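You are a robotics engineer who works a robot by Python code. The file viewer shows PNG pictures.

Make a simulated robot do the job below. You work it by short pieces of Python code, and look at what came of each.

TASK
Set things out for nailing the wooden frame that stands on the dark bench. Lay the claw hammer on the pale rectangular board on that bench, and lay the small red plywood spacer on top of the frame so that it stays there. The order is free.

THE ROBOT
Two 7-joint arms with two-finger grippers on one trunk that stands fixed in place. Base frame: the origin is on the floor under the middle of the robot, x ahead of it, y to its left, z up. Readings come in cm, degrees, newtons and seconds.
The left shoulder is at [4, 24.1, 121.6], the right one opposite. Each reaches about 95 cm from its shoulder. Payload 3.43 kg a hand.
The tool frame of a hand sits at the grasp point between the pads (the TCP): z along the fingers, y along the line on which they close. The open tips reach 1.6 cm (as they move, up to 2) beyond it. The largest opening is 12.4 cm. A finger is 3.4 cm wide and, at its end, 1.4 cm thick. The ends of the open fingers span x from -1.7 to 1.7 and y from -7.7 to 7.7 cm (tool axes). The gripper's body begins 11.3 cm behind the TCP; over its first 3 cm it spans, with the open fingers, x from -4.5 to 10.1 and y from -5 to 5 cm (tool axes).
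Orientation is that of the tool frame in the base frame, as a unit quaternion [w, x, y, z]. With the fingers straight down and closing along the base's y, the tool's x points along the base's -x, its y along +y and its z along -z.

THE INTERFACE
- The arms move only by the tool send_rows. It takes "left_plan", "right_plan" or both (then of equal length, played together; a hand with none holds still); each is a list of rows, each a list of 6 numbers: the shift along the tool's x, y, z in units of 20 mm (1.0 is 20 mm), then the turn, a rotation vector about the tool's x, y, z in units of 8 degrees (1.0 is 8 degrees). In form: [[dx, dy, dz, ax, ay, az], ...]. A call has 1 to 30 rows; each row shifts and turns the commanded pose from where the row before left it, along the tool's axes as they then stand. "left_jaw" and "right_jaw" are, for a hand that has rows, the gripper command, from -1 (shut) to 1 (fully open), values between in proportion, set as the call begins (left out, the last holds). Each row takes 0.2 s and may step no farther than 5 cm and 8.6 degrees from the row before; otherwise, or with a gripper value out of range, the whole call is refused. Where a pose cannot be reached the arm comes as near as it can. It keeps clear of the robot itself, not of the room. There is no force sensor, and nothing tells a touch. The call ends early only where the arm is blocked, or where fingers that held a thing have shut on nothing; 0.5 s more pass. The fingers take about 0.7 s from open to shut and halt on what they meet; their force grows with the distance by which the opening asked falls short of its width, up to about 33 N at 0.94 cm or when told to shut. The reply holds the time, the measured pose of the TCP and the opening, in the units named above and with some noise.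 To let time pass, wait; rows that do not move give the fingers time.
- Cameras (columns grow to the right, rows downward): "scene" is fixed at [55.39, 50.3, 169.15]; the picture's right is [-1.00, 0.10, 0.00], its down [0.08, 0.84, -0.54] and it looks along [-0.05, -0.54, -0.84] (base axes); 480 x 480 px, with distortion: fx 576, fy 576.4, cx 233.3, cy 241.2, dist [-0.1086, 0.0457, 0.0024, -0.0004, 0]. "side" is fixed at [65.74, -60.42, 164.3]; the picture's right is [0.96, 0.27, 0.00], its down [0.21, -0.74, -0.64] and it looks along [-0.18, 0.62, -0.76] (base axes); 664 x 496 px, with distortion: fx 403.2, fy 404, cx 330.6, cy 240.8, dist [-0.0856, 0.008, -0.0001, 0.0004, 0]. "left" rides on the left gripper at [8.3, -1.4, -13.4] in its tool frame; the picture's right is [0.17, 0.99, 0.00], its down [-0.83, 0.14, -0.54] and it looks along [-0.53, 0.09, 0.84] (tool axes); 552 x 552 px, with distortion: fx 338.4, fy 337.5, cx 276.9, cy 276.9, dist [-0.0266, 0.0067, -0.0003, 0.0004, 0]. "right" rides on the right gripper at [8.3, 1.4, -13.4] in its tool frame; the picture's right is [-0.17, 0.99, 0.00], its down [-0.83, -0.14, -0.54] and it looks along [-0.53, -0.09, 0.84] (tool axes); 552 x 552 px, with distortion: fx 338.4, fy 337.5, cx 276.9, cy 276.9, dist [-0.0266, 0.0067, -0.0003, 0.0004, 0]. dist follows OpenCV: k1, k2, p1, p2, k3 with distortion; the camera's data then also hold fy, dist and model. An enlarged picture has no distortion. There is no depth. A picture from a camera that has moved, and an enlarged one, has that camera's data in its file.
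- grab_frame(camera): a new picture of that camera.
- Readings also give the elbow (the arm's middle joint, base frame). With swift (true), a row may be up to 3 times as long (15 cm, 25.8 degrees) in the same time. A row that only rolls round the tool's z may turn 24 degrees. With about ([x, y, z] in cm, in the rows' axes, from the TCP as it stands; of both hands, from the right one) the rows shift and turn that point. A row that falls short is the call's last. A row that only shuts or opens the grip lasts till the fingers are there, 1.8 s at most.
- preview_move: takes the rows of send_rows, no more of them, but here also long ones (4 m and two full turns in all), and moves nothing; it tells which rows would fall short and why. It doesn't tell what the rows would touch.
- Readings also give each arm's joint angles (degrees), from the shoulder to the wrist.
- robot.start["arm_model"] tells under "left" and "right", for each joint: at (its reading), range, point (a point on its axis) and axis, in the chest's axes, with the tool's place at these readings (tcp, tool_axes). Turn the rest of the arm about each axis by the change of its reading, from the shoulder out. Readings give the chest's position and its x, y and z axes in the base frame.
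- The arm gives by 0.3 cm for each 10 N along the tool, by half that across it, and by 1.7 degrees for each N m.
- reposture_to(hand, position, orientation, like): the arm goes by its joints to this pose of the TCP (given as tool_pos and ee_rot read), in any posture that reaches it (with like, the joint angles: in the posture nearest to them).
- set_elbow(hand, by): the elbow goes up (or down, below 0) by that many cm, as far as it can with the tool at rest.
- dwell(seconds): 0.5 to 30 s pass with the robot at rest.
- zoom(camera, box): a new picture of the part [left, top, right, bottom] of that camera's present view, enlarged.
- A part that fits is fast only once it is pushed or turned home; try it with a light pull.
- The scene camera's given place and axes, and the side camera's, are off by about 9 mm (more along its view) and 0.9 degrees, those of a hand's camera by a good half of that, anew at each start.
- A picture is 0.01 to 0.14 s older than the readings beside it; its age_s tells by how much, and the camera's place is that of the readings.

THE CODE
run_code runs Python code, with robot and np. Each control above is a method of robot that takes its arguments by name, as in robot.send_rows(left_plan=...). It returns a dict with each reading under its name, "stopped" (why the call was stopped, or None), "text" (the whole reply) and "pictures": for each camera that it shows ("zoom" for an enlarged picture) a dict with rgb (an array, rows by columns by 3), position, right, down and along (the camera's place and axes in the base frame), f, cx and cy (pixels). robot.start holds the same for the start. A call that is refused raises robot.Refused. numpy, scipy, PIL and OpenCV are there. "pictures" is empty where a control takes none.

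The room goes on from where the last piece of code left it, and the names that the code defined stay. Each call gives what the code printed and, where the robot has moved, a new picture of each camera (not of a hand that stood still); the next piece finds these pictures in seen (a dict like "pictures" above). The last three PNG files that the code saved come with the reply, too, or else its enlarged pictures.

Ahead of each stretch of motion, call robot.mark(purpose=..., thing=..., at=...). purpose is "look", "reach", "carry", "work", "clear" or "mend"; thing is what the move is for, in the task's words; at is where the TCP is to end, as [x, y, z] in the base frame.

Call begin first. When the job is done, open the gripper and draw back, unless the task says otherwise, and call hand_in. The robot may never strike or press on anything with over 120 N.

Request:
begin()

```text
The code runs in /workdir/runs/start0.
clock: 0.0
left_tool_pos: [38.02, 16.95, 118.2]
left_ee_rot: [0.0, -0.049, 0.999, -0.001]
left_gripper_width: 12.44
left_joint angles: [121.4, 45.7, -89.2, 119.6, -101.5, 122.5, -140.2]
left_elbow: [27.73, 48.05, 135.97]
right_tool_pos: [32.65, -9.42, 116.22]
right_ee_rot: [0.0, -0.048, 0.999, 0.0]
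right_gripper_width: 12.39
right_joint angles: [111.7, 34.2, -77.0, 125.9, -102.7, 122.5, -131.7]
right_elbow: [33.32, -42.2, 134.2]
chest position: [-0.04, 0.09, 121.58]
chest axes: [[1.0, 0.0, 0.0], [0.0, 1.0, 0.0], [0.0, 0.0, 1.0]]
at 0 s; pictures: scene, right, left, side
```

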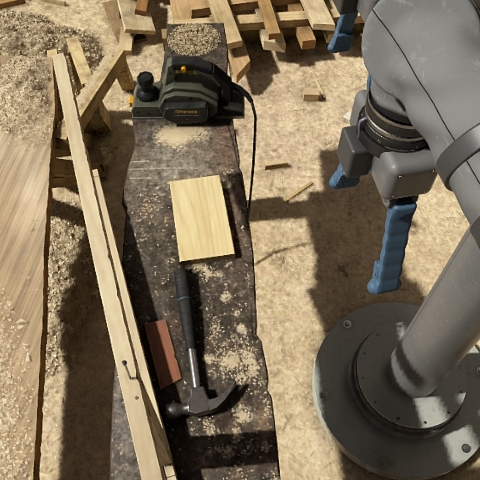

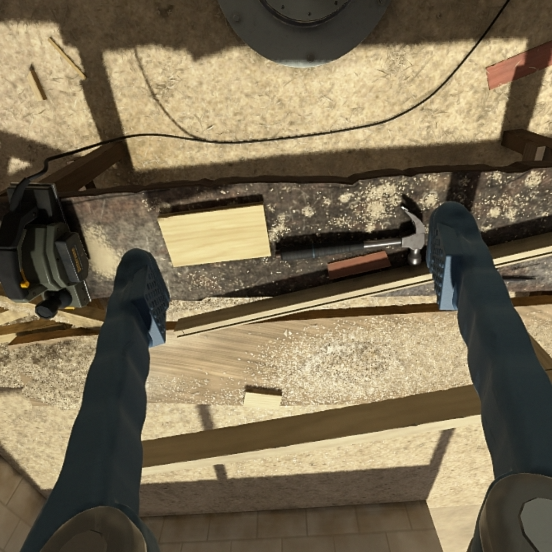

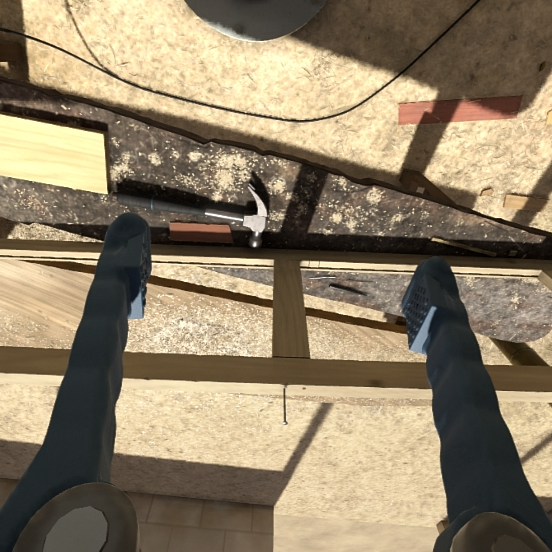

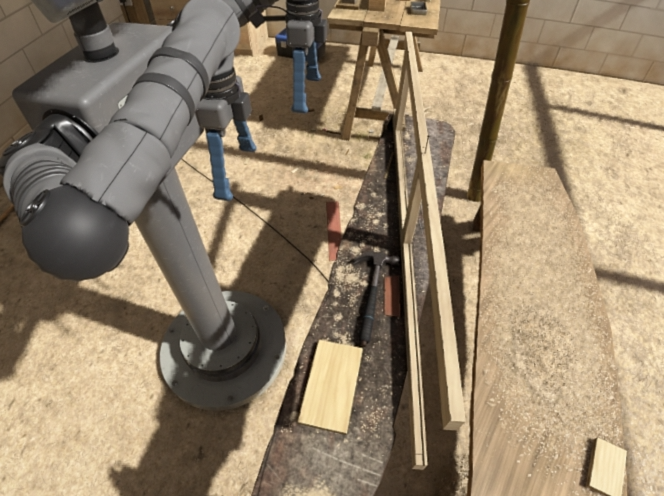

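```python
import numpy as np, cv2
from PIL import Image
S=robot.start
print(S.keys())
for k,p in S['pictures'].items():
    print(k,{a:(b if a!='rgb' else b.shape) for a,b in p.items()})
print(S['arm_model'])
z1=robot.zoom(camera='scene',box=[110,240,290,440])
z2=robot.zoom(camera='side',box=[280,220,480,460])
print(z1['text'])
for k,p in z1['pictures'].items():
    print(k,{a:(b if a!='rgb' else b.shape) for a,b in p.items()})
```

```text
dict_keys(['stopped', 'text', 'clock', 'left_tool_pos', 'left_ee_rot', 'left_gripper_width', 'left_joint angles', 'left_elbow', 'right_tool_pos', 'right_ee_rot', 'right_gripper_width', 'right_joint angles', 'right_elbow', 'chest position', 'chest axes', 'pictures', 'arm_model'])
scene {'position': array([ 55.39,  50.3 , 169.15]), 'right': array([-0.9951,  0.099 ,  0.    ]), 'down': array([ 0.0834,  0.8381, -0.5391]), 'along': array([-0.0534, -0.5364, -0.8423]), 'f': 576.0, 'cx': 233.3, 'cy': 241.2, 'fy': 576.4, 'dist': array([-0.1086,  0.0457,  0.0024, -0.0004,  0.    ]), 'model': 'radial', 'age_s': 0.088, 'rgb': (480, 480, 3)}
right {'position': array([ 24.18,  -8.86, 129.67]), 'right': array([0.07  , 0.9975, 0.0026]), 'down': array([ 0.8406, -0.0604,  0.5382]), 'along': array([ 0.537 , -0.0355, -0.8429]), 'f': 338.4, 'cx': 276.9, 'cy': 276.9, 'fy': 337.5, 'dist': array([-0.0266,  0.0067, -0.0003,  0.0004,  0.    ]), 'model': 'radial', 'age_s': 0.076, 'rgb': (552, 552, 3)}
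left {'position': array([ 29.8 ,  14.75, 131.62]), 'right': array([-0.2621,  0.965 , -0.0013]), 'down': array([0.8126, 0.2215, 0.5391]), 'along': array([ 0.5206,  0.1402, -0.8422]), 'f': 338.4, 'cx': 276.9, 'cy': 276.9, 'fy': 337.5, 'dist': array([-0.0266,  0.0067, -0.0003,  0.0004,  0.    ]), 'model': 'radial', 'age_s': 0.07, 'rgb': (552, 552, 3)}
side {'position': array([ 65.74, -60.42, 164.3 ]), 'right': array([0.9622, 0.2724, 0.    ]), 'down': array([ 0.2082, -0.7354, -0.6449]), 'along': array([-0.1757,  0.6205, -0.7643]), 'f': 403.2, 'cx': 330.6, 'cy': 240.8, 'fy': 404.0, 'dist': array([-0.0856,  0.008 , -0.0001,  0.0004,  0.    ]), 'model': 'radial', 'age_s': 0.072, 'rgb': (496, 664, 3)}
{'left': {'at': [121.39, 45.67, -89.24, 119.58, -101.53, 122.52, -140.15], 'range': [[-66.0, 170.0], [-23.0, 147.0], [-147.0, 147.0], [2.0, 144.0], [-164.0, 164.0], [-164.0, 164.0], [-172.0, 172.0]], 'point': [[4.0, 16.83, 0.0], [4.0, 24.12, 0.0], [10.55, 31.99, 4.0], [27.73, 48.14, 14.53], [32.74, 38.78, 17.75], [37.95, 17.04, 21.24], [37.95, 17.03, 15.74]], 'axis': [[0.0, -1.0, 0.0], [-0.5209, 0.0, 0.8536], [-0.5965, -0.7153, -0.364], [0.529, -0.0093, -0.8486], [-0.2305, 0.9608, -0.1542], [0.4862, 0.7173, 0.4991], [0.0002, 0.0014, 1.0]], 'slides': [False, False, False, False, False, False, False], 'tcp': [37.95, 17.01, -3.26], 'tool_axes': [[-0.9951, -0.0993, 0.0004], [-0.0993, 0.9951, -0.0013], [-0.0002, -0.0014, -1.0]]}, 'right': {'at': [111.72, 34.2, -77.03, 125.85, -102.66, 122.49, -131.75], 'range': [[-66.0, 170.0], [-23.0, 147.0], [-147.0, 147.0], [2.0, 144.0], [-164.0, 164.0], [-164.0, 164.0], [-172.0, 172.0]], 'point': [[4.0, -16.84, 0.0], [4.0, -24.13, 0.0], [12.44, -30.3, 3.36], [33.47, -42.2, 12.49], [35.08, -31.68, 15.66], [32.71, -9.46, 19.15], [32.7, -9.45, 13.65]],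 'axis': [[0.0, -1.0, 0.0], [0.37, 0.0, -0.929], [0.7683, -0.5621, 0.3061], [-0.4778, -0.1856, 0.8586], [-0.1049, 0.9825, 0.1541], [-0.6986, 0.5128, -0.499], [-0.0007, 0.0015, -1.0]], 'slides': [False, False, False, False, False, False, False], 'tcp': [32.69, -9.42, -5.35], 'tool_axes': [[-0.9954, -0.0958, 0.0005], [-0.0958, 0.9954, 0.0015], [-0.0007, 0.0015, -1.0]]}}
2.37 times; it has an f, cx and cy of its own
zoom {'position': array([ 55.39,  50.3 , 169.15]), 'right': array([-0.9951,  0.099 ,  0.    ]), 'down': array([ 0.0834,  0.8381, -0.5391]), 'along': array([-0.0534, -0.5364, -0.8423]), 'f': 1363.2, 'cx': 320.1, 'cy': 2.9, 'age_s': 0.088, 'rgb': (480, 480, 3)}
at 0 s; pictures: 002_zoom.png, 003_zoom.png
```

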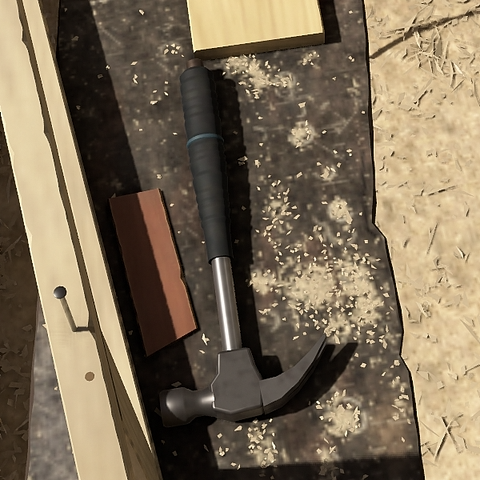

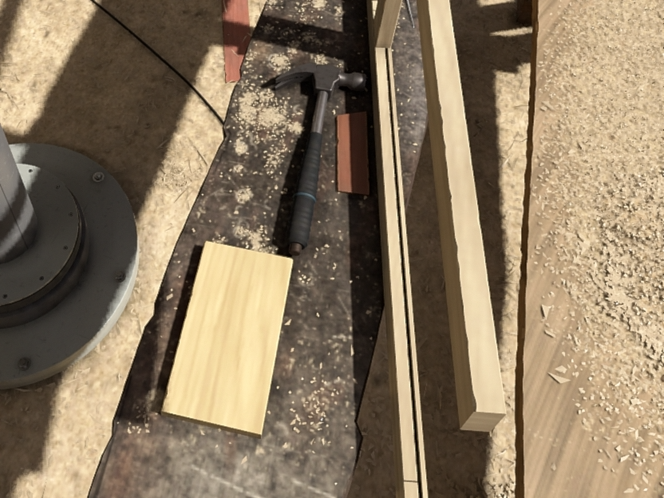

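```python
from scipy.spatial.transform import Rotation as Rot
from scipy.optimize import least_squares
def K_of(p):
    return np.array([[p['f'],0,p['cx']],[0,p.get('fy',p['f']),p['cy']],[0,0,1.]])
def ray(p,uv):
    d=np.array(p.get('dist',np.zeros(5)),float)
    n=cv2.undistortPoints(np.array([[uv]],float),K_of(p),d)[0,0]
    v=n[0]*np.array(p['right'])+n[1]*np.array(p['down'])+np.array(p['along'])
    return np.array(p['position'],float),v/np.linalg.norm(v)
def proj(p,X):
    X=np.atleast_2d(np.array(X,float))-p['position']
    c=np.stack([X@p['right'],X@p['down'],X@p['along']],1)
    d=np.array(p.get('dist',np.zeros(5)),float)
    return cv2.projectPoints(c,np.zeros(3),np.zeros(3),K_of(p),d)[0][:,0]
def tri(obs):
    A=np.zeros((3,3));b=np.zeros(3);R=[]
    for p,uv in obs:
        o,v=ray(p,uv);M=np.eye(3)-np.outer(v,v);A+=M;b+=M@o;R.append((o,M))
    X=np.linalg.solve(A,b)
    return X,[round(float(np.linalg.norm(M@(X-o))),2) for o,M in R]
def onz(p,uv,z):
    o,v=ray(p,uv);return o+v*(z-o[2])/v[2]
Z={}
def zm(name,cam,box):
    r=robot.zoom(camera=cam,box=box);p=r['pictures']['zoom'];Z[name]=p
    Image.fromarray(p['rgb']).save(name+'.png');return p
Z['sc1']=z1['pictures']['zoom'];Z['sd1']=z2['pictures']['zoom']
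zm('r1','right',[260,170,440,320])
zm('l1','left',[100,130,320,300])
zm('l2','left',[200,230,380,440])
```

```text
at 0 s; pictures: r1.png, l1.png, l2.png
```

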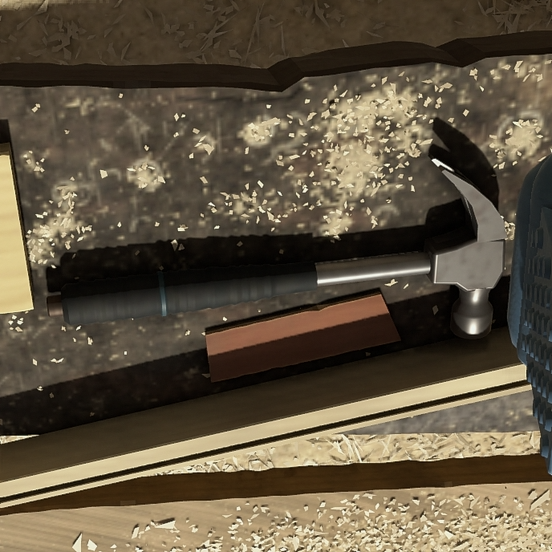

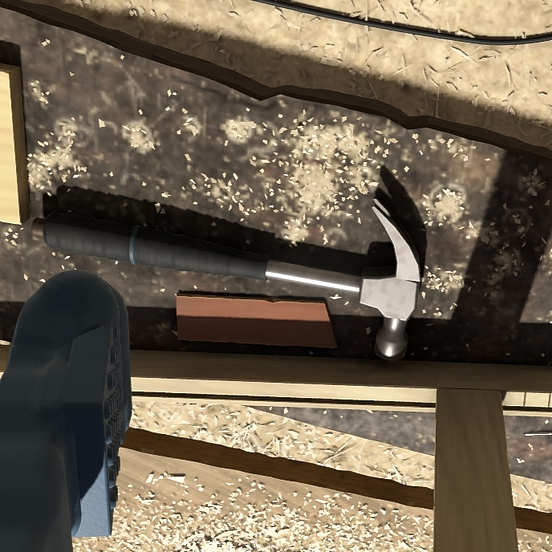

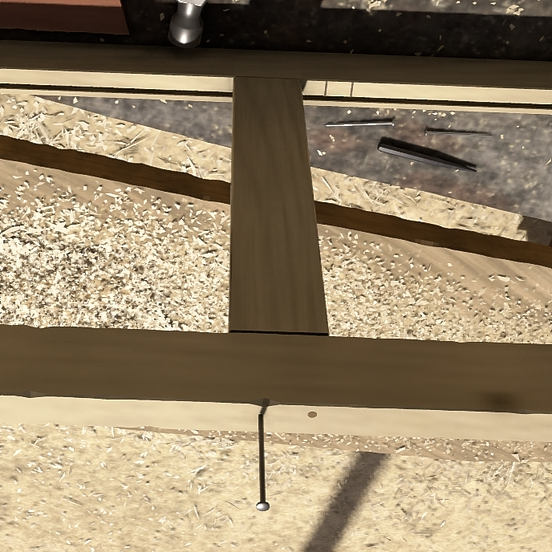

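```python
zm('sc_b','scene',[150,160,260,280])
zm('r_b','right',[145,170,290,300])
zm('sd_b','side',[270,325,400,445])
```

```text
at 0 s; pictures: sc_b.png, r_b.png, sd_b.png
```

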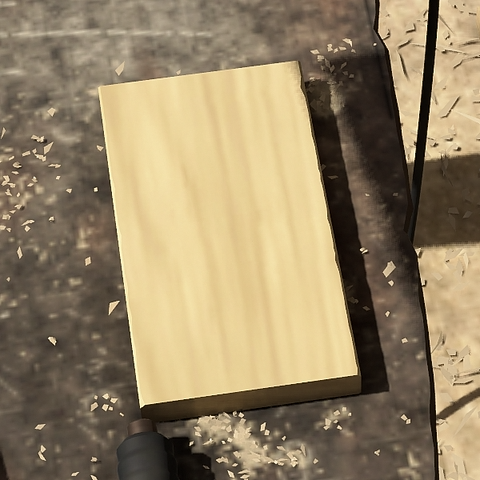

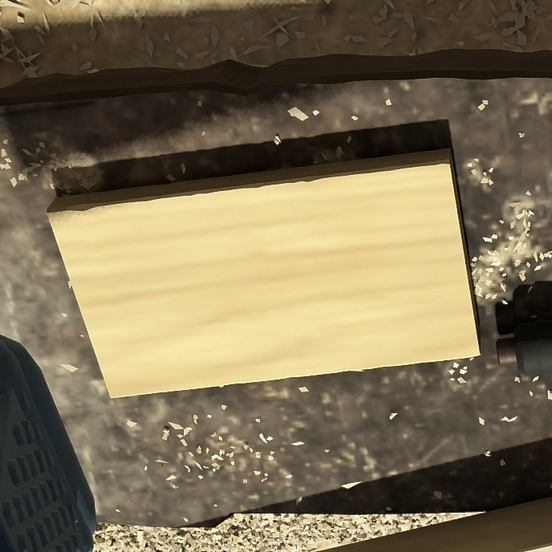

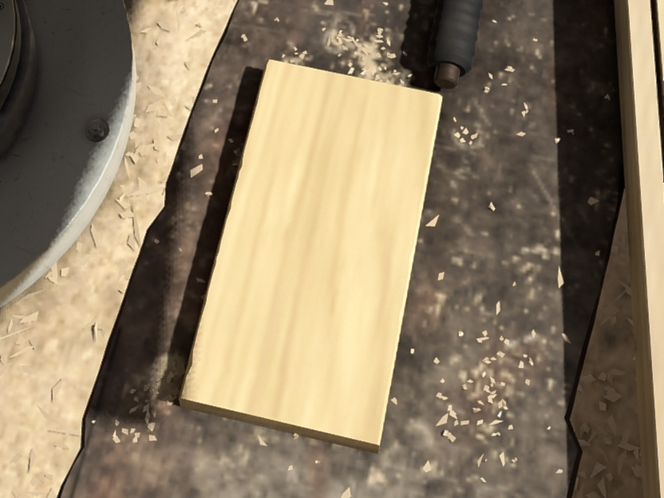

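```python
zm('sc_s','scene',[120,310,210,400])
zm('r_s','right',[315,220,407,312])
zm('sd_s','side',[340,255,450,337])
```

```text
at 0 s; pictures: sc_s.png, r_s.png, sd_s.png
```

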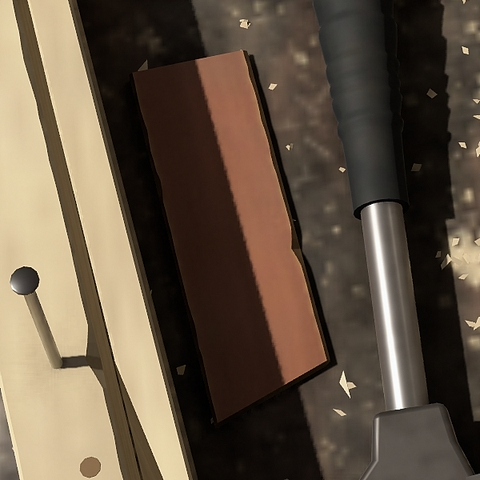

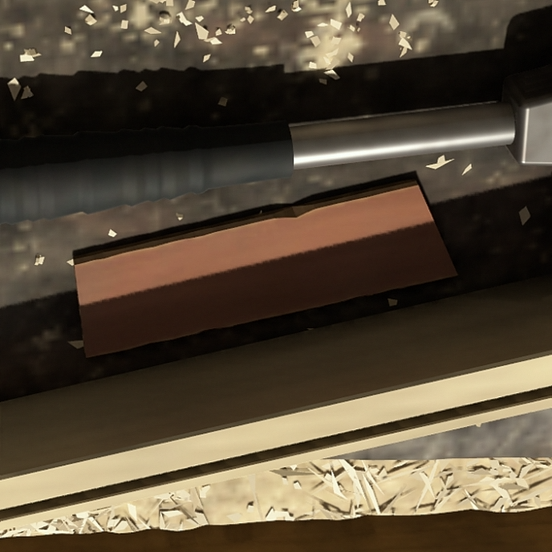

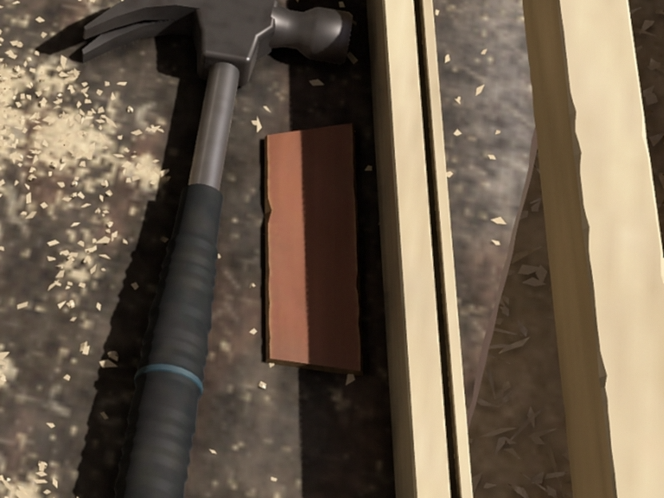

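```python
zm('sc_f','scene',[0,30,180,210])
zm('sd_f','side',[370,370,510,480])
zm('sd_f2','side',[300,20,560,260])
```

```text
at 0 s; pictures: sc_f.png, sd_f.png, sd_f2.png
```

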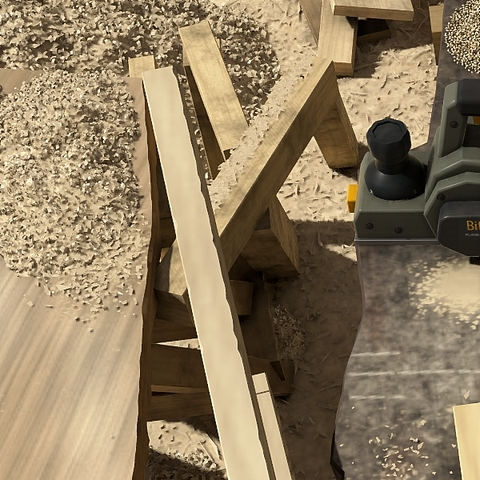

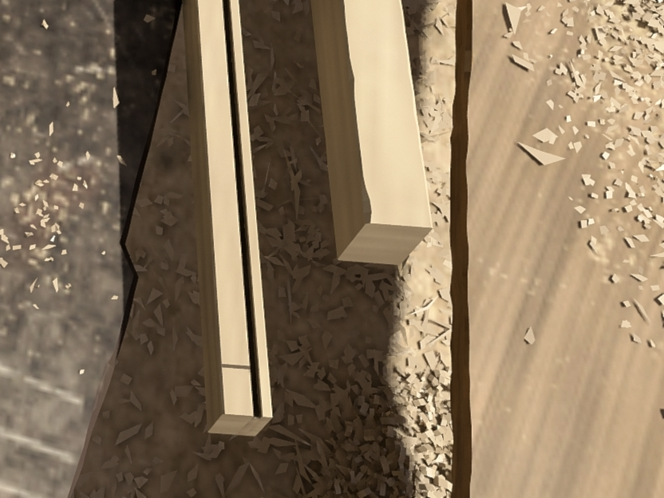

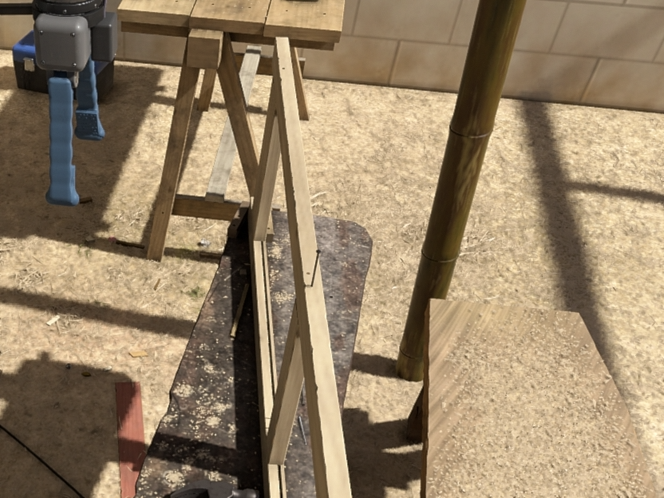

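```python
cam_of=lambda n:{'sc':'scene','sd':'side'}.get(n[:2], 'right' if n[0]=='r' else 'left')
OBS={
'A':[('sc_b',(99,86)),('r_b',(111,397)),('sd_b',(380,445))],
'B':[('sc_b',(299,61)),('r_b',(48,212)),('sd_b',(182,400))],
'C':[('sc_b',(359,374)),('r_b',(450,163)),('sd_b',(268,60)),('l1',(8,67))],
'D':[('sc_b',(140,405)),('r_b',(480,354)),('sd_b',(442,95)),('l1',(20,223))],
'S1':[('sc_s',(134,72)),('r_s',(86,357)),('sd_s',(360,369)),('l1',(177,339))],
'S2':[('sc_s',(244,50)),('r_s',(75,265)),('sd_s',(270,359)),('l1',(177,295))],
'S3':[('sc_s',(328,360)),('r_s',(419,183)),('sd_s',(268,135)),('l1',(326,303))],
'S4':[('sc_s',(217,421)),('r_s',(457,275)),('sd_s',(352,124)),('l1',(336,348))],
'Tp':[('sc_f',(143,71)),('sd_f',(431,228))],
'Tm':[('sc_f',(172,66)),('sd_f',(371,223))],
'Bm':[('sc_f',(265,373)),('sd_f',(222,414))],
'Nh':[('sc_s',(24,280)),('l2',(262,506)),('sd_f2',(319,252))],
'Nb':[('sc_s',(58,367)),('l2',(261,414)),('sd_f2',(312,286))],
'Dot':[('sc_s',(90,467)),('l2',(312,414)),('sd_f2',(308,273))],
}
for k,o in OBS.items():
    X,e=tri([(Z[n],uv) for n,uv in o]);print(k,X.round(2),e)
CAMS=['scene','side','right','left']
def corr(p,c):
    # c: 3 shift (cam axes, cm), 3 rot (cam axes, deg)
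    M=np.stack([p['right'],p['down'],p['along']],1)
    M2=M@Rot.from_rotvec(np.radians(c[3:])).as_matrix()
    q=dict(p);q['position']=p['position']+M@c[:3];q['right'],q['down'],q['along']=M2.T
    return q
def BA(OBS,extra=None):
    keys=list(OBS);X0=np.array([tri([(Z[n],uv) for n,uv in OBS[k]])[0] for k in keys])
    sig={'scene':[.45,.45,.8,.55,.55,.55],'side':[.45,.45,.8,.55,.55,.55],'right':[.25,.25,.4,.3,.3,.3],'left':[.25,.25,.4,.3,.3,.3]}
    def res(x):
        C={c:x[6*i:6*i+6] for i,c in enumerate(CAMS)};X=x[24:].reshape(-1,3);r=[]
        Q={n:corr(Z[n],C[cam_of(n)]) for n in {n for k in keys for n,_ in OBS[k]}}
        for k,Xk in zip(keys,X):
            for n,uv in OBS[k]:
                r+=list((proj(Q[n],Xk)[0]-uv)/1.5)
        for c in CAMS:r+=list(C[c]/sig[c])
        if extra: r+=list(extra(dict(zip(keys,X)),C))
        return np.array(r)
    s=least_squares(res,np.r_[np.zeros(24),X0.ravel()])
    C={c:s.x[6*i:6*i+6] for i,c in enumerate(CAMS)};P=dict(zip(keys,s.x[24:].reshape(-1,3)))
    cov=np.linalg.inv(s.jac.T@s.jac);sd=np.sqrt(np.diag(cov))[24:].reshape(-1,3)
    print('cost',s.cost,len(s.fun))
    for c in C:print(c,C[c].round(2))
    for k,d in zip(keys,sd):print(k,P[k].round(2),d.round(2))
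    return C,P
def flat(P,C):
    zb=np.mean([P[k][2] for k in 'ABCD']);zs=np.mean([P['S%d'%i][2] for i in (1,2,3,4)])
    return [(P[k][2]-zb)/.08 for k in 'ABCD']+[(P['S%d'%i][2]-zs)/.08 for i in (1,2,3,4)]
C,P=BA(OBS,flat)
```

```text
A [ 62.07 -34.87  63.51] [0.23, 0.18, 0.4]
B [ 50.2  -35.63  63.39] [0.21, 0.21, 0.38]
C [ 48.85 -13.56  63.97] [0.12, 0.45, 0.38, 0.41]
D [ 60.75 -12.8   63.94] [0.23, 0.48, 0.34, 0.42]
S1 [68.79  0.36 62.71] [0.39, 0.39, 0.41, 0.34]
S2 [64.56 -0.14 62.57] [0.38, 0.4, 0.41, 0.29]
S3 [61.9  12.64 62.68] [0.38, 0.5, 0.51, 0.19]
S4 [65.98 14.45 62.77] [0.35, 0.51, 0.48, 0.26]
Tp [ 80.53 -37.75 100.11] [0.32, 0.32]
Tm [ 78.48 -38.14 100.05] [0.26, 0.26]
Bm [ 78.63 -38.08  66.43] [0.25, 0.25]
Nh [ 65.98  25.46 106.15] [0.42, 0.15, 0.38]
Nb [ 66.03  25.57 100.85] [0.42, 0.07, 0.39]
Dot [ 65.24  28.07 100.94] [0.36, 0.1, 0.34]
cost 9.86702392822534 122
scene [ 0.09 -0.06 -0.74  0.14  0.06  0.12]
side [-0.18 -0.16  0.29  0.18 -0.28  0.07]
right [-0.1   0.07  0.24 -0.14 -0.1  -0.18]
left [ 0.04 -0.02  0.09  0.18  0.    0.15]
A [ 61.61 -34.67  64.68] [0.39 0.4  0.63]
B [ 49.86 -35.41  64.65] [0.34 0.4  0.63]
C [ 48.49 -13.49  64.71] [0.32 0.3  0.62]
D [ 60.28 -12.75  64.68] [0.37 0.3  0.62]
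S1 [68.27  0.31 63.35] [0.41 0.28 0.64]
S2 [64.06 -0.2  63.3 ] [0.39 0.28 0.64]
S3 [61.44 12.48 63.33] [0.38 0.29 0.64]
S4 [65.52 14.32 63.34] [0.4  0.3  0.65]
Tp [ 79.98 -37.65 100.91] [0.42 0.37 0.37]
Tm [ 77.93 -38.04 100.86] [0.41 0.37 0.37]
Bm [ 77.95 -37.87  67.49] [0.48 0.42 0.63]
Nh [ 65.52  25.41 106.37] [0.33 0.27 0.33]
Nb [ 65.58  25.51 101.04] [0.34 0.27 0.36]
Dot [ 64.84  28.   101.12] [0.34 0.29 0.36]
at 0 s; pictures: none, as the robot has not moved
```

```python
zm('sd_g','side',[170,60,330,210])
zm('sc_g','scene',[300,130,470,300])
zm('l_g','left',[60,190,220,350])
```

```text
at 0 s; pictures: sd_g.png, sc_g.png, l_g.png
```

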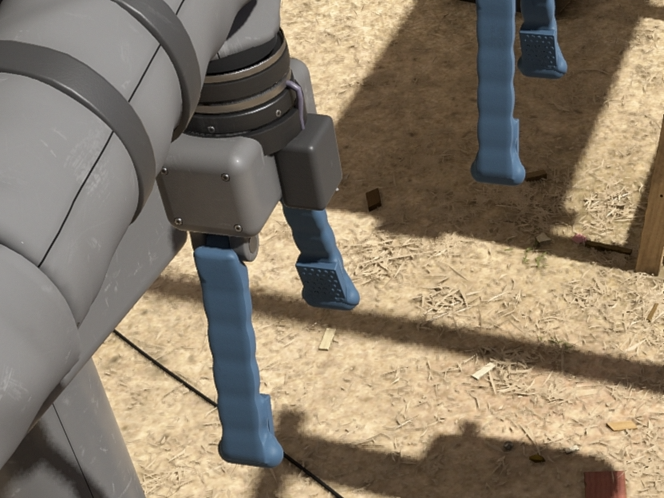

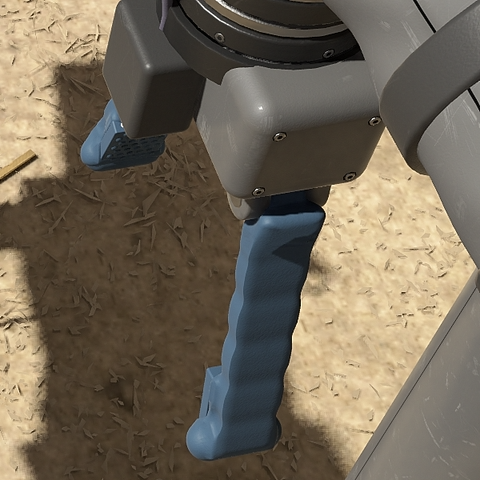

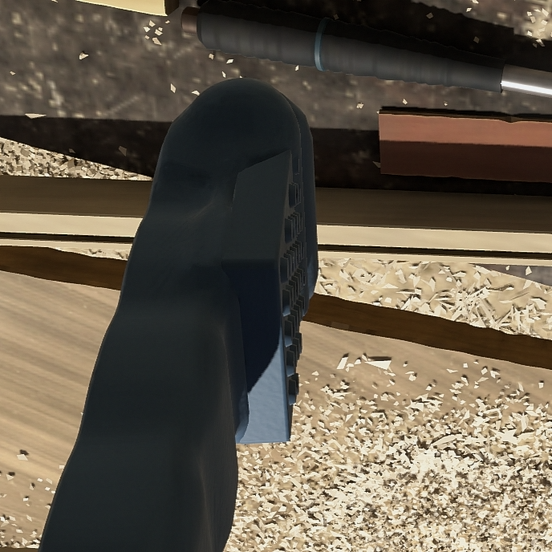

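```python
zm('sc_h','scene',[155,340,255,440])
zm('l_h','left',[195,165,287,257])
zm('sc_p','scene',[110,40,280,210])
```

```text
at 0 s; pictures: sc_h.png, l_h.png, sc_p.png
```

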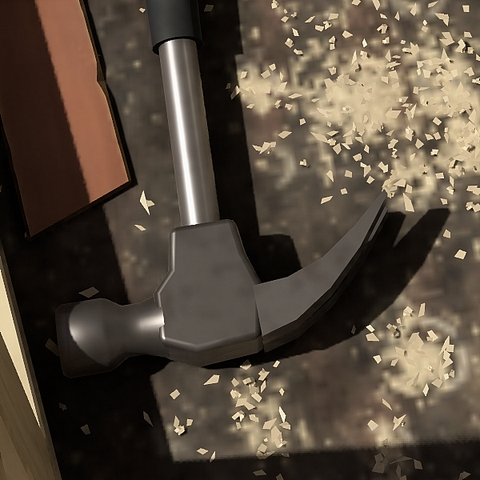

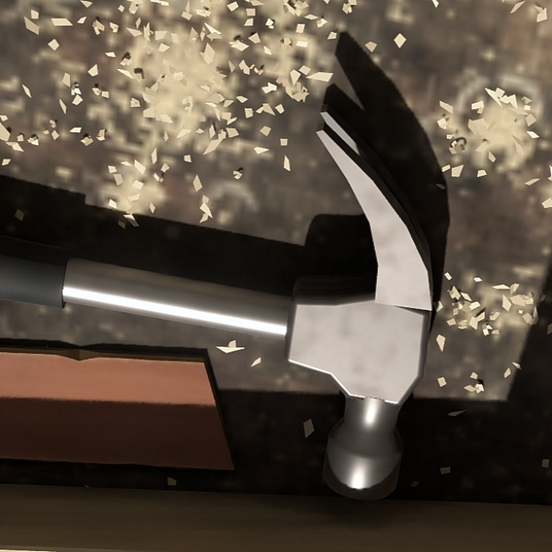

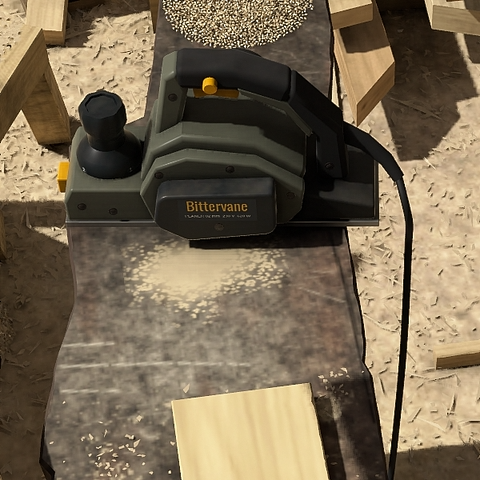

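```python
def Q(n): return corr(Z[n],C[cam_of(n)])
def T(*o):
    X,e=tri([(Q(n),uv) for n,uv in o]);return X.round(2),e
print('grip/shaft',T(('sc_h',(175,44)),('l_h',(65,282)),('r_s',(291,146)),('sd_s',(205,190))))
print('shaft/head',T(('sc_h',(200,231)),('l_h',(290,319)),('r_s',(514,123)),('sd_s',(224,68))))
print('butt',T(('r_b',(497,350)),('sd_b',(446,82)),('l1',(33,227)),('sc_b',(140,425))))
print('claw tip top',T(('sc_h',(386,192)),('l_h',(318,131)),('sd_s',(84,55))))
print('head top corner',T(('sc_h',(261,336)),('l_h',(430,309))))
print('face',T(('sc_h',(58,340)),('l_h',(361,486)),('sd_s',(352,36))))
# thickness of the board: bottom corners
def zbelow(n,top,uv):
    zs=np.linspace(top[2]-8,top[2]+1,901);e=np.linalg.norm(proj(Q(n),np.c_[np.full(901,top[0]),np.full(901,top[1]),zs])-uv,axis=1);i=e.argmin();return round(zs[i],2),round(e[i],1)
print('board bottom',zbelow('sc_b',P['C'],(361,393)),zbelow('r_b',P['C'],(447,149)),zbelow('r_b',P['B'],(57,196)),zbelow('l1',P['D'],(29,216)))
print('spacer bottom',zbelow('sc_s',P['S3'],(331,367)),zbelow('sd_s',P['S2'],(268,365)),zbelow('r_s',P['S2'],(74,257)),zbelow('l_h',P['S3'],(208,354)))
print('rail bottom',zbelow('sd_f',P['Bm'],(207,433)),'top rail bottom',zbelow('sd_f',P['Tm'],(337,261)),zbelow('sd_f',P['Tp'],(401,265)))
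zb=62.7
print('frame foot',[onz(Q(n),uv,zb).round(2) for n,uv in [('l_h',(0,486)),('l_h',(550,512)),('r_s',(0,401)),('r_s',(550,277)),('sd_s',(367,0)),('sd_s',(394,490)),('sc_s',(75,0)),('sc_s',(198,480))]])
print('planer',[onz(Q('sc_p'),uv,zb).round(2) for uv in [(68,225),(378,226),(218,240)]], onz(Q('sc_p'),(218,240),zb+3))
print('top rail edges',[onz(Q(n),uv,101.0).round(2) for n,uv in [('l2',(100,398)),('l2',(100,427)),('l2',(450,411)),('l2',(450,439)),('sc_s',(14,0)),('sc_s',(50,190)),('sc_s',(0,385)),('sc_s',(22,480)),('sc_s',(125,480)),('sd_s',(563,50)),('sd_s',(636,50))]])
AM=S['arm_model'];CH=np.array(S['chest position'])
def fk(h,q):
    m=AM[h];R=np.eye(3);t=np.zeros(3);pts=[]
    for i in range(7):
        p=R@np.array(m['point'][i])+t;a=R@np.array(m['axis'][i]);pts.append(p+CH)
        Ri=Rot.from_rotvec(a/np.linalg.norm(a)*np.radians(q[i]-m['at'][i])).as_matrix()
        R=Ri@R;t=Ri@(t-p)+p
    return R@np.array(m['tcp'])+t+CH,R@np.array(m['tool_axes']).T,np.array(pts)
for e in [2,10,20,30,40]:
    q=list(AM['left']['at']);q[3]=e;p,R,pts=fk('left',q);print(e,np.linalg.norm(pts[5]-pts[1]))
```

```text
grip/shaft (array([59.11,  7.33, 64.59]), [0.09, 0.11, 0.23, 0.11])
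shaft/head (array([58.59, 15.21, 64.44]), [0.12, 0.06, 0.06, 0.06])
butt (array([ 60.33, -11.72,  64.46]), [0.21, 0.07, 0.2, 0.08])
claw tip top (array([51.41, 14.41, 64.35]), [0.22, 0.39, 0.23])
head top corner (array([56.62, 19.81, 65.15]), [0.0, 0.0])
face (array([64.47, 19.04, 64.45]), [0.08, 0.1, 0.07])
board bottom (np.float64(62.73), np.float64(1.6)) (np.float64(62.82), np.float64(3.2)) (np.float64(62.59), np.float64(2.5)) (np.float64(63.02), np.float64(0.9))
spacer bottom (np.float64(62.63), np.float64(1.3)) (np.float64(62.6), np.float64(1.1)) (np.float64(62.78), np.float64(0.7)) (np.float64(62.68), np.float64(1.6))
rail bottom (np.float64(62.52), np.float64(1.0)) top rail bottom (np.float64(95.67), np.float64(4.1)) (np.float64(96.32), np.float64(1.7))
frame foot [array([68.87,  5.87, 62.7 ]), array([64.48, 26.5 , 62.7 ]), array([70.6 , -3.05, 62.7 ]), array([66.23, 18.15, 62.7 ]), array([64.89, 23.09, 62.7 ]), array([70.83, -5.11, 62.7 ]), array([70.56, -3.27, 62.7 ]), array([66.34, 16.18, 62.7 ])]
planer [array([ 70.44, -58.06,  62.7 ]), array([ 41.77, -55.  ,  62.7 ]), array([ 56.67, -54.73,  62.7 ])] [ 56.6327557  -51.77811683  65.7       ]
top rail edges [array([ 66.59,  17.19, 101.  ]), array([ 68.82,  17.59, 101.  ]), array([ 62.86,  34.89, 101.  ]), array([ 64.94,  35.74, 101.  ]), array([ 66.64,  15.86, 101.  ]), array([ 65.76,  21.05, 101.  ]), array([ 66.93,  25.8 , 101.  ]), array([ 66.42,  28.1 , 101.  ]), array([ 64.07,  28.34, 101.  ]), array([ 71.66,  -8.66, 101.  ]), array([ 73.97,  -8.01, 101.  ])]
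2 69.99490414711705
10 70.17525244566292
20 69.9210568148373
30 69.13594652617243
40 67.82593923709304
at 0 s; pictures: none, as the robot has not moved
```

```python
from scipy.interpolate import PchipInterpolator, CubicSpline
from scipy.spatial.transform import Slerp
def q2R(q): return Rot.from_quat([q[1],q[2],q[3],q[0]])
CMD={h:(np.array(S[h+'_tool_pos'],float),q2R(S[h+'_ee_rot'])) for h in('left','right')}
def unit(v): v=np.array(v,float);return v/np.linalg.norm(v)
def ori(xdir,lean_robot=0,pitch=0):
    # tool x horizontal along xdir; lean_robot: wrist leans toward the robot; pitch: wrist leans toward +tool x
    x=unit([xdir[0],xdir[1],0]);z=np.array([0,0,-1.]);y=np.cross(z,x)
    R=Rot.from_matrix(np.stack([x,y,z],1))
    s=1 if y[0]<0 else -1
    return R*Rot.from_rotvec([np.radians(s*lean_robot),0,0])*Rot.from_rotvec([0,-np.radians(pitch),0])
def rows_of(p0,R0,poses):
    rows=[]
    for p,R in poses:
        rows.append(list(R0.inv().apply(p-p0)/2)+list(np.degrees((R0.inv()*R).as_rotvec())/8));p0,R0=p,R
    return [[float(a) for a in r] for r in rows]
def path(start,wps,v=4.0,w=7.5,nmin=2):
    ps=np.array([start[0]]+[np.array(a[0],float) for a in wps]);Rs=[start[1]]+[a[1] for a in wps]
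    d=[max(np.linalg.norm(ps[i+1]-ps[i])/v,np.degrees((Rs[i].inv()*Rs[i+1]).magnitude())/w,1e-3) for i in range(len(wps))]
    s=np.r_[0,np.cumsum(d)];f=PchipInterpolator(s,ps);sl=Slerp(s,Rot.concatenate(Rs))
    n=max(nmin,int(np.ceil(s[-1])))
    while True:
        k=np.arange(n)+.5;vel=np.minimum(1,np.minimum(k,n-k)/2.0);u=np.minimum(np.cumsum(vel)/vel.sum()*s[-1],s[-1])
        poses=[(f(a),sl(a)) for a in u];rows=np.array(rows_of(*start,poses))
        if np.linalg.norm(rows[:,:3],axis=1).max()*2<=min(4.9,v*1.15) and np.linalg.norm(rows[:,3:],axis=1).max()*8<=min(8.4,w*1.1):break
        n+=1
    return poses,rows.tolist()
LOG=[]
def show(r,hs=('left','right')):
    print('t',r['clock'],'stopped',r['stopped'])
    for h in hs:
        dR=np.degrees((q2R(r[h+'_ee_rot'])*CMD[h][1].inv()).as_rotvec())
        print(h,r[h+'_tool_pos'],'cmd',CMD[h][0].round(2),'dR',dR.round(2),'w',r[h+'_gripper_width'],'q',r[h+'_joint angles'],'elbow',r[h+'_elbow'])
def go(h,wps,jaw=None,**k):
    poses,rows=path(CMD[h],wps,**k);a={h+'_plan':rows}
    if jaw is not None:a[h+'_jaw']=jaw
    r=robot.send_rows(**a);CMD[h]=poses[-1];LOG.append(r);print(len(rows),'rows');show(r,[h]);return r
jw=lambda w:float(np.clip(w/6.2-1,-1,1))
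hax=unit([58.59-60.33,15.21+11.72,0])
G=np.array([58.8,10.5,65.0])
for sg in (1,-1):
    Rg=ori(sg*hax,13);print(Rg.as_matrix().round(2))
    pre=G-8*Rg.apply([0,0,1])
    poses=[(pre,Rg),(G,Rg),(G+[-3,0,8],Rg),(np.array([55.2,-24.6,73]),Rg),(np.array([55.2,-24.6,67]),Rg)]
    r=robot.preview_move(right_plan=rows_of(*CMD['right'],poses));print(sg,r['text'],[k for k in r])
fu=unit([-0.209,1,0]);fv=np.array([fu[1],-fu[0],0])
for sg in (1,-1):
    Rs=ori(sg*fu,0)
    poses=[(np.array([58,6,75.]),Rs),(np.array([62.5,6.3,64.8]),Rs),(np.array([56,6,106.]),Rs),(np.array([68.5,13,107]),Rs),(np.array([68.5,13,103]),Rs)]
    r=robot.preview_move(left_plan=rows_of(*CMD['left'],poses));print(sg,r['text'])
```

```text
[[-0.06  0.97  0.22]
 [ 1.    0.06  0.01]
 [ 0.    0.22 -0.97]]
1 every row is in reach ['stopped', 'text', 'every row is in reach', 'pictures']
[[ 0.06 -0.97  0.22]
 [-1.   -0.06  0.01]
 [-0.   -0.22 -0.97]]
-1 right hand would fall short: row 1, 2, 3, 4, 5 (row 1: joint 7 at its end (1 is at the shoulder); short by 15.4 cm and 25.0 degrees; another posture of the arm reaches the last pose) ['stopped', 'text', 'right hand would fall short', 'pictures']
1 left hand would fall short: row 1, 2, 3, 4, 5 (row 1: joint 7 at its end (1 is at the shoulder); short by 20.8 cm and 37.0 degrees; another posture of the arm reaches the last pose)
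-1 every row is in reach
at 0 s; pictures: scene, side
```

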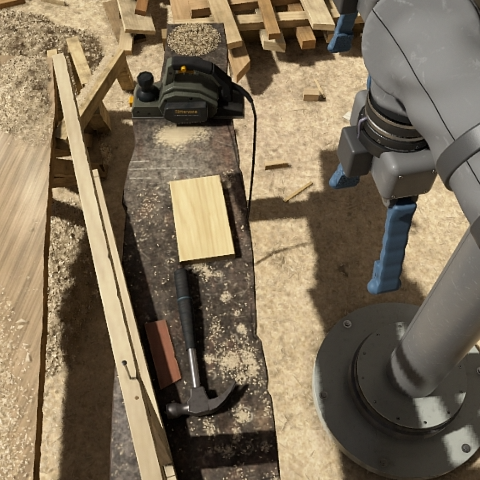

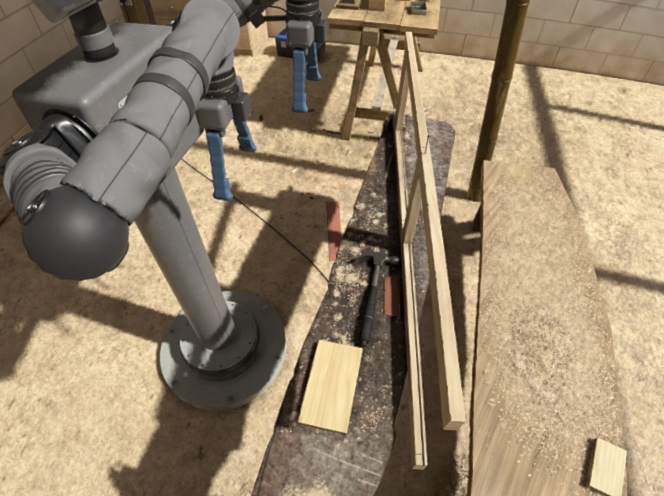

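```python
Rg=ori(hax,13);pre=G-8*Rg.apply([0,0,1])
mid=Slerp([0,1],Rot.concatenate([CMD['right'][1],Rg]))(0.6)
wps=[([46,-2.5,92],mid),(pre,Rg)]
poses,rows=path(CMD['right'],wps);print(len(rows),robot.preview_move(right_plan=rows)['text'])
robot.mark(purpose='reach',thing='claw hammer',at=G.tolist())
r=go('right',wps,jaw=jw(3.0))
print(r['text'])
```

```text
15 every row is in reach
15 rows
t 3.6 stopped None
right [56.83, 10.34, 72.89] cmd [57.   10.38 72.79] dR [ 0.07  0.16 -0.1 ] w 3.0 q [66.3, -4.0, -97.0, 60.5, -144.6, 82.0, -44.5] elbow [36.92, -18.53, 106.68]
clock: 3.6
left_tool_pos: [38.02, 16.95, 118.2]
left_ee_rot: [0.0, -0.049, 0.999, -0.001]
left_gripper_width: 12.44
left_joint angles: [121.4, 45.7, -89.3, 119.6, -101.5, 122.5, -140.2]
left_elbow: [27.73, 48.05, 135.97]
right_tool_pos: [56.83, 10.34, 72.89]
right_ee_rot: [0.076, 0.68, 0.724, 0.082]
right_gripper_width: 3.0
right_joint angles: [66.3, -4.0, -97.0, 60.5, -144.6, 82.0, -44.5]
right_elbow: [36.92, -18.53, 106.68]
right joints allow a turn about the tool's z of: [220.0, -140.0]
chest position: [-0.04, 0.09, 121.58]
chest axes: [[1.0, 0.0, 0.0], [0.0, 1.0, 0.0], [0.0, 0.0, 1.0]]
at 4 s; pictures: scene, right, side
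```

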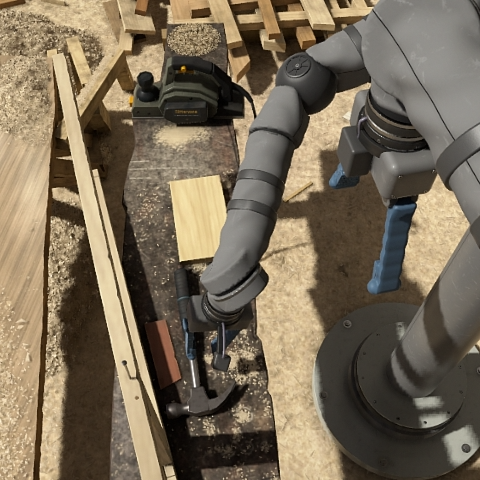

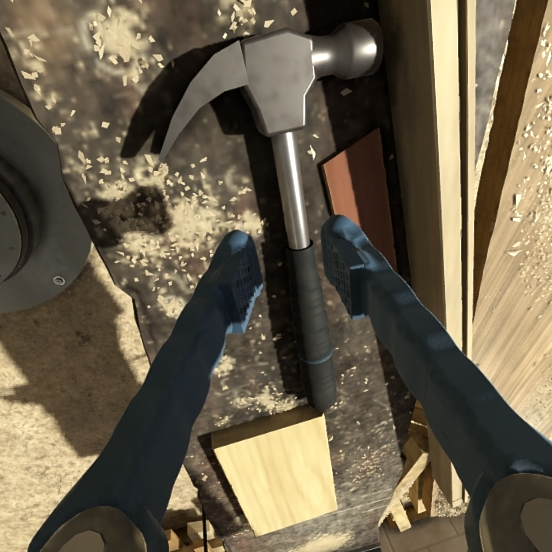

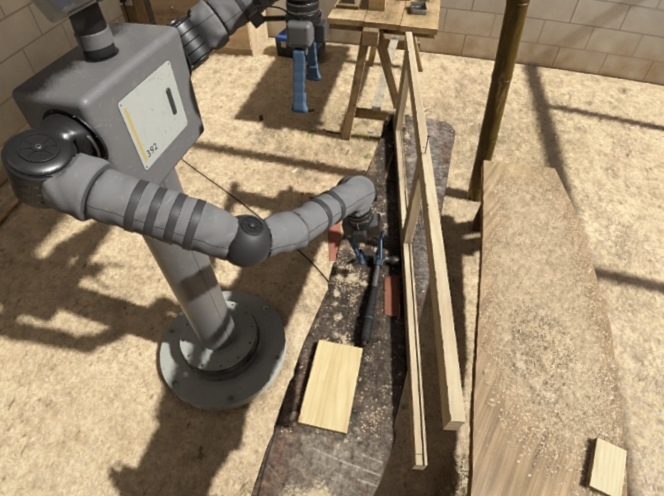

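```python
zm('r2a','right',[255,100,425,270])
zm('r2b','right',[195,390,355,550])
zm('r2c','right',[195,190,395,390])
```

```text
at 4 s; pictures: r2a.png, r2b.png, r2c.png
```

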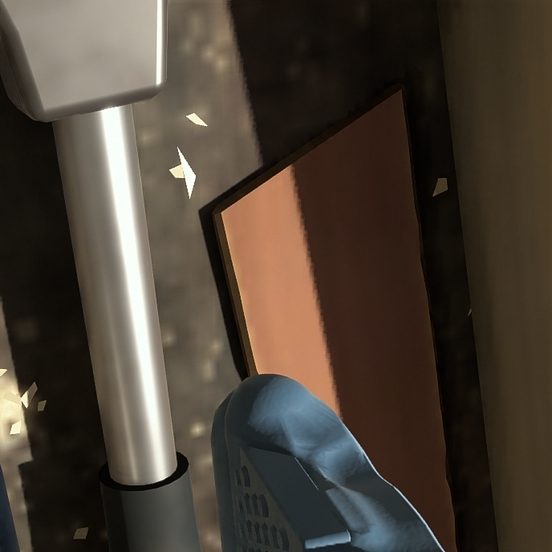

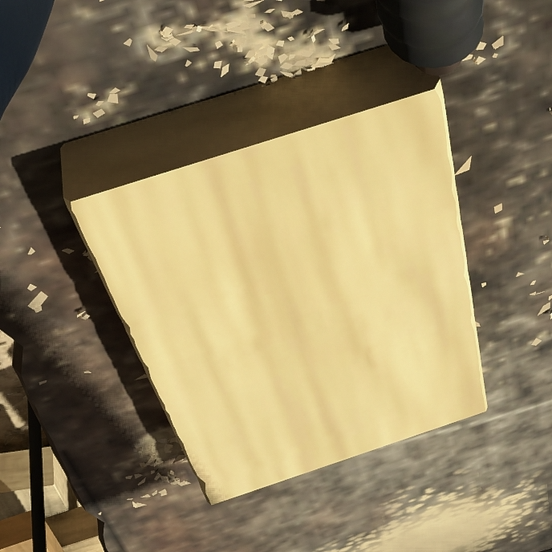

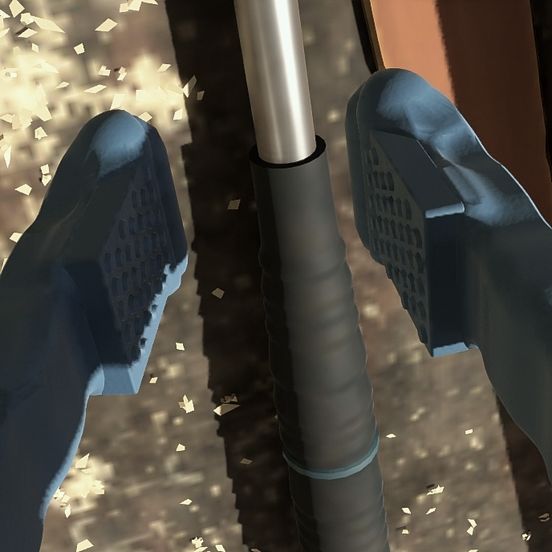

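```python
OBS['S3'].append(('r2a',(221,213)));OBS['S4'].append(('r2a',(402,91)))
OBS['S3']+= [('l_h',(207,363)),('sc_h',(130,180))];OBS['S4']+=[('l_h',(234,470)),('sc_h',(28,236))]
OBS['C'].append(('r2b',(71,202)));OBS['D'].append(('r2b',(441,87)));OBS['A'].append(('r2b',(486,410)));OBS['B'].append(('r2b',(212,504)))
OBS['J']=[('r2a',(144,468)),('sc_h',(175,44)),('l_h',(65,282)),('r_s',(291,146))]
OBS['chip1']=[('r2a',(187,172)),('sc_s',(345,383)),('r_s',(440,162)),('sd_s',(257,124)),('l_h',(230,348))]
OBS['chip2']=[('r2a',(441,187)),('sc_s',(181,370)),('r_s',(393,302)),('l_h',(172,482))]
OBS['chip3']=[('r2a',(196,120)),('sc_s',(339,412)),('r_s',(467,170)),('l_h',(254,363))]
def flat2(P,C):
    zc=np.mean([P['chip%d'%i][2] for i in(1,2,3)])
    return flat(P,C)+[(P['chip%d'%i][2]-zc)/.05 for i in (1,2,3)]
C,P=BA(OBS,flat2)
zb=P['chip1'][2]-0.03
print('frame foot',[onz(Q('r2a'),uv,zb).round(2) for uv in [(436,0),(457,200),(497,550)]])
print('v foot',[round(onz(Q('r2a'),uv,zb)@fv,2) for uv in [(436,0),(457,200),(497,550)]],'v spacer',[round(P['S%d'%i]@fv,2) for i in(1,2,3,4)],[round(onz(Q('r2a'),uv,P['S4'][2])@fv,2) for uv in [(425,270),(440,400),(455,540)]])
zs=P['J'][2]
print('shaft edges',[onz(Q('r2a'),uv,zs).round(2) for uv in [(54,125),(133,110),(110,465),(176,455)]])
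print('spacer bottom',zbelow('r2a',P['S3'],(213,211)))
# fingertips in the tool frame
rr=LOG[-1];Rm=q2R(rr['right_ee_rot']);pm=np.array(rr['right_tool_pos'])
for nm,p in (('raw',Z['r2c']),('corr',Q('r2c'))):
    print(nm,[proj(p,pm+Rm.apply([sx,sy*2.2,1.2]))[0].round(0) for sy in(-1,1) for sx in (1,-1)])
```

```text
cost 31.525417065245122 179
scene [-0.02 -0.01 -0.95  0.25 -0.11  0.31]
side [-0.2  -0.14 -0.15 -0.04 -0.09  0.05]
right [-0.41  0.37  0.47 -0.19 -0.16 -0.13]
left [-0.07  0.02  0.25  0.03 -0.23  0.11]
A [ 62.06 -35.16  64.55] [0.11 0.13 0.29]
B [ 50.3  -35.88  64.54] [0.11 0.13 0.29]
C [ 48.99 -13.91  64.55] [0.09 0.11 0.28]
D [ 60.76 -13.17  64.55] [0.08 0.1  0.29]
S1 [68.84 -0.08 63.13] [0.1  0.09 0.32]
S2 [64.61 -0.59 63.08] [0.1  0.09 0.32]
S3 [62.   12.16 63.11] [0.11 0.09 0.32]
S4 [66.11 14.02 63.07] [0.12 0.09 0.32]
Tp [ 80.37 -38.09 101.05] [0.16 0.18 0.27]
Tm [ 78.31 -38.48 101.  ] [0.16 0.18 0.27]
Bm [ 78.47 -38.39  67.47] [0.14 0.17 0.34]
Nh [ 65.93  25.24 106.25] [0.17 0.13 0.25]
Nb [ 66.02  25.33 100.89] [0.17 0.12 0.26]
Dot [ 65.27  27.83 100.96] [0.17 0.13 0.26]
J [59.66  6.96 64.14] [0.1  0.09 0.31]
chip1 [61.42 12.97 62.68] [0.11 0.09 0.33]
chip2 [67.39 11.81 62.69] [0.12 0.09 0.33]
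chip3 [61.71 13.99 62.69] [0.11 0.09 0.33]
frame foot [array([66.99, 15.61, 62.65]), array([67.84, 11.43, 62.65]), array([69.95,  1.56, 62.65])]
v foot [np.float64(68.77), np.float64(68.74), np.float64(68.79)] v spacer [np.float64(67.37), np.float64(63.12), np.float64(63.18), np.float64(67.58)] [np.float64(67.57), np.float64(67.52), np.float64(67.42)]
shaft edges [array([58.39, 14.56, 64.14]), array([59.96, 14.62, 64.14]), array([58.85,  7.23, 64.14]), array([60.41,  7.15, 64.14])]
spacer bottom (np.float64(62.76), np.float64(3.1))
raw [array([ 97., 178.]), array([122., 270.]), array([343., 142.]), array([353., 237.])]
corr [array([120., 152.]), array([144., 247.]), array([374., 114.]), array([383., 214.])]
at 4 s; pictures: none, as the robot has not moved
```

```python
a=zm('l_t1','left',[85,195,177,287]);b=zm('l_t2','left',[385,240,477,332])
c=zm('r_t1','right',[192,215,284,307]);d=zm('r_t2','right',[295,200,387,292])
def gam(im,g=0.55): return (255*(im/255.)**g).astype(np.uint8)
def draw_tip(n,pm,Rm,y,z):
    p=Q(n);im=gam(p['rgb']).copy()
    for sy in(-1,1):
        for sx in(1,-1):
            X=pm+Rm.apply([sx,sy*y,z]);v=unit(X-p['position']);e1=unit(np.cross(v,[0,0.3,1]));e2=np.cross(v,e1)
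            pts=proj(p,[X+0.7*(np.cos(t)*e1+np.sin(t)*e2) for t in np.linspace(0,2*np.pi,40)])
            cv2.polylines(im,[pts.round().astype(np.int32)],True,(255,0,0),1)
    return im
Rl=q2R(rr['left_ee_rot']);pl=np.array(rr['left_tool_pos'])
Image.fromarray(np.hstack([draw_tip('l_t1',pl,Rl,7.0,.9),draw_tip('l_t2',pl,Rl,7.0,.9)])).save('lt.png')
Image.fromarray(np.hstack([draw_tip('r_t1',pm,Rm,2.28,1.25),draw_tip('r_t2',pm,Rm,2.28,1.25)])).save('rt.png')
Z['r0']=S['pictures']['right']
im=draw_tip('r0',np.array(S['right_tool_pos']),q2R(S['right_ee_rot']),7.0,.9)
Image.fromarray(np.hstack([cv2.resize(im[235:327,90:182],None,fx=6,fy=6),cv2.resize(im[190:282,405:497],None,fx=6,fy=6)])).save('rt0.png')
```

```text
at 4 s; pictures: lt.png, rt.png, rt0.png
```

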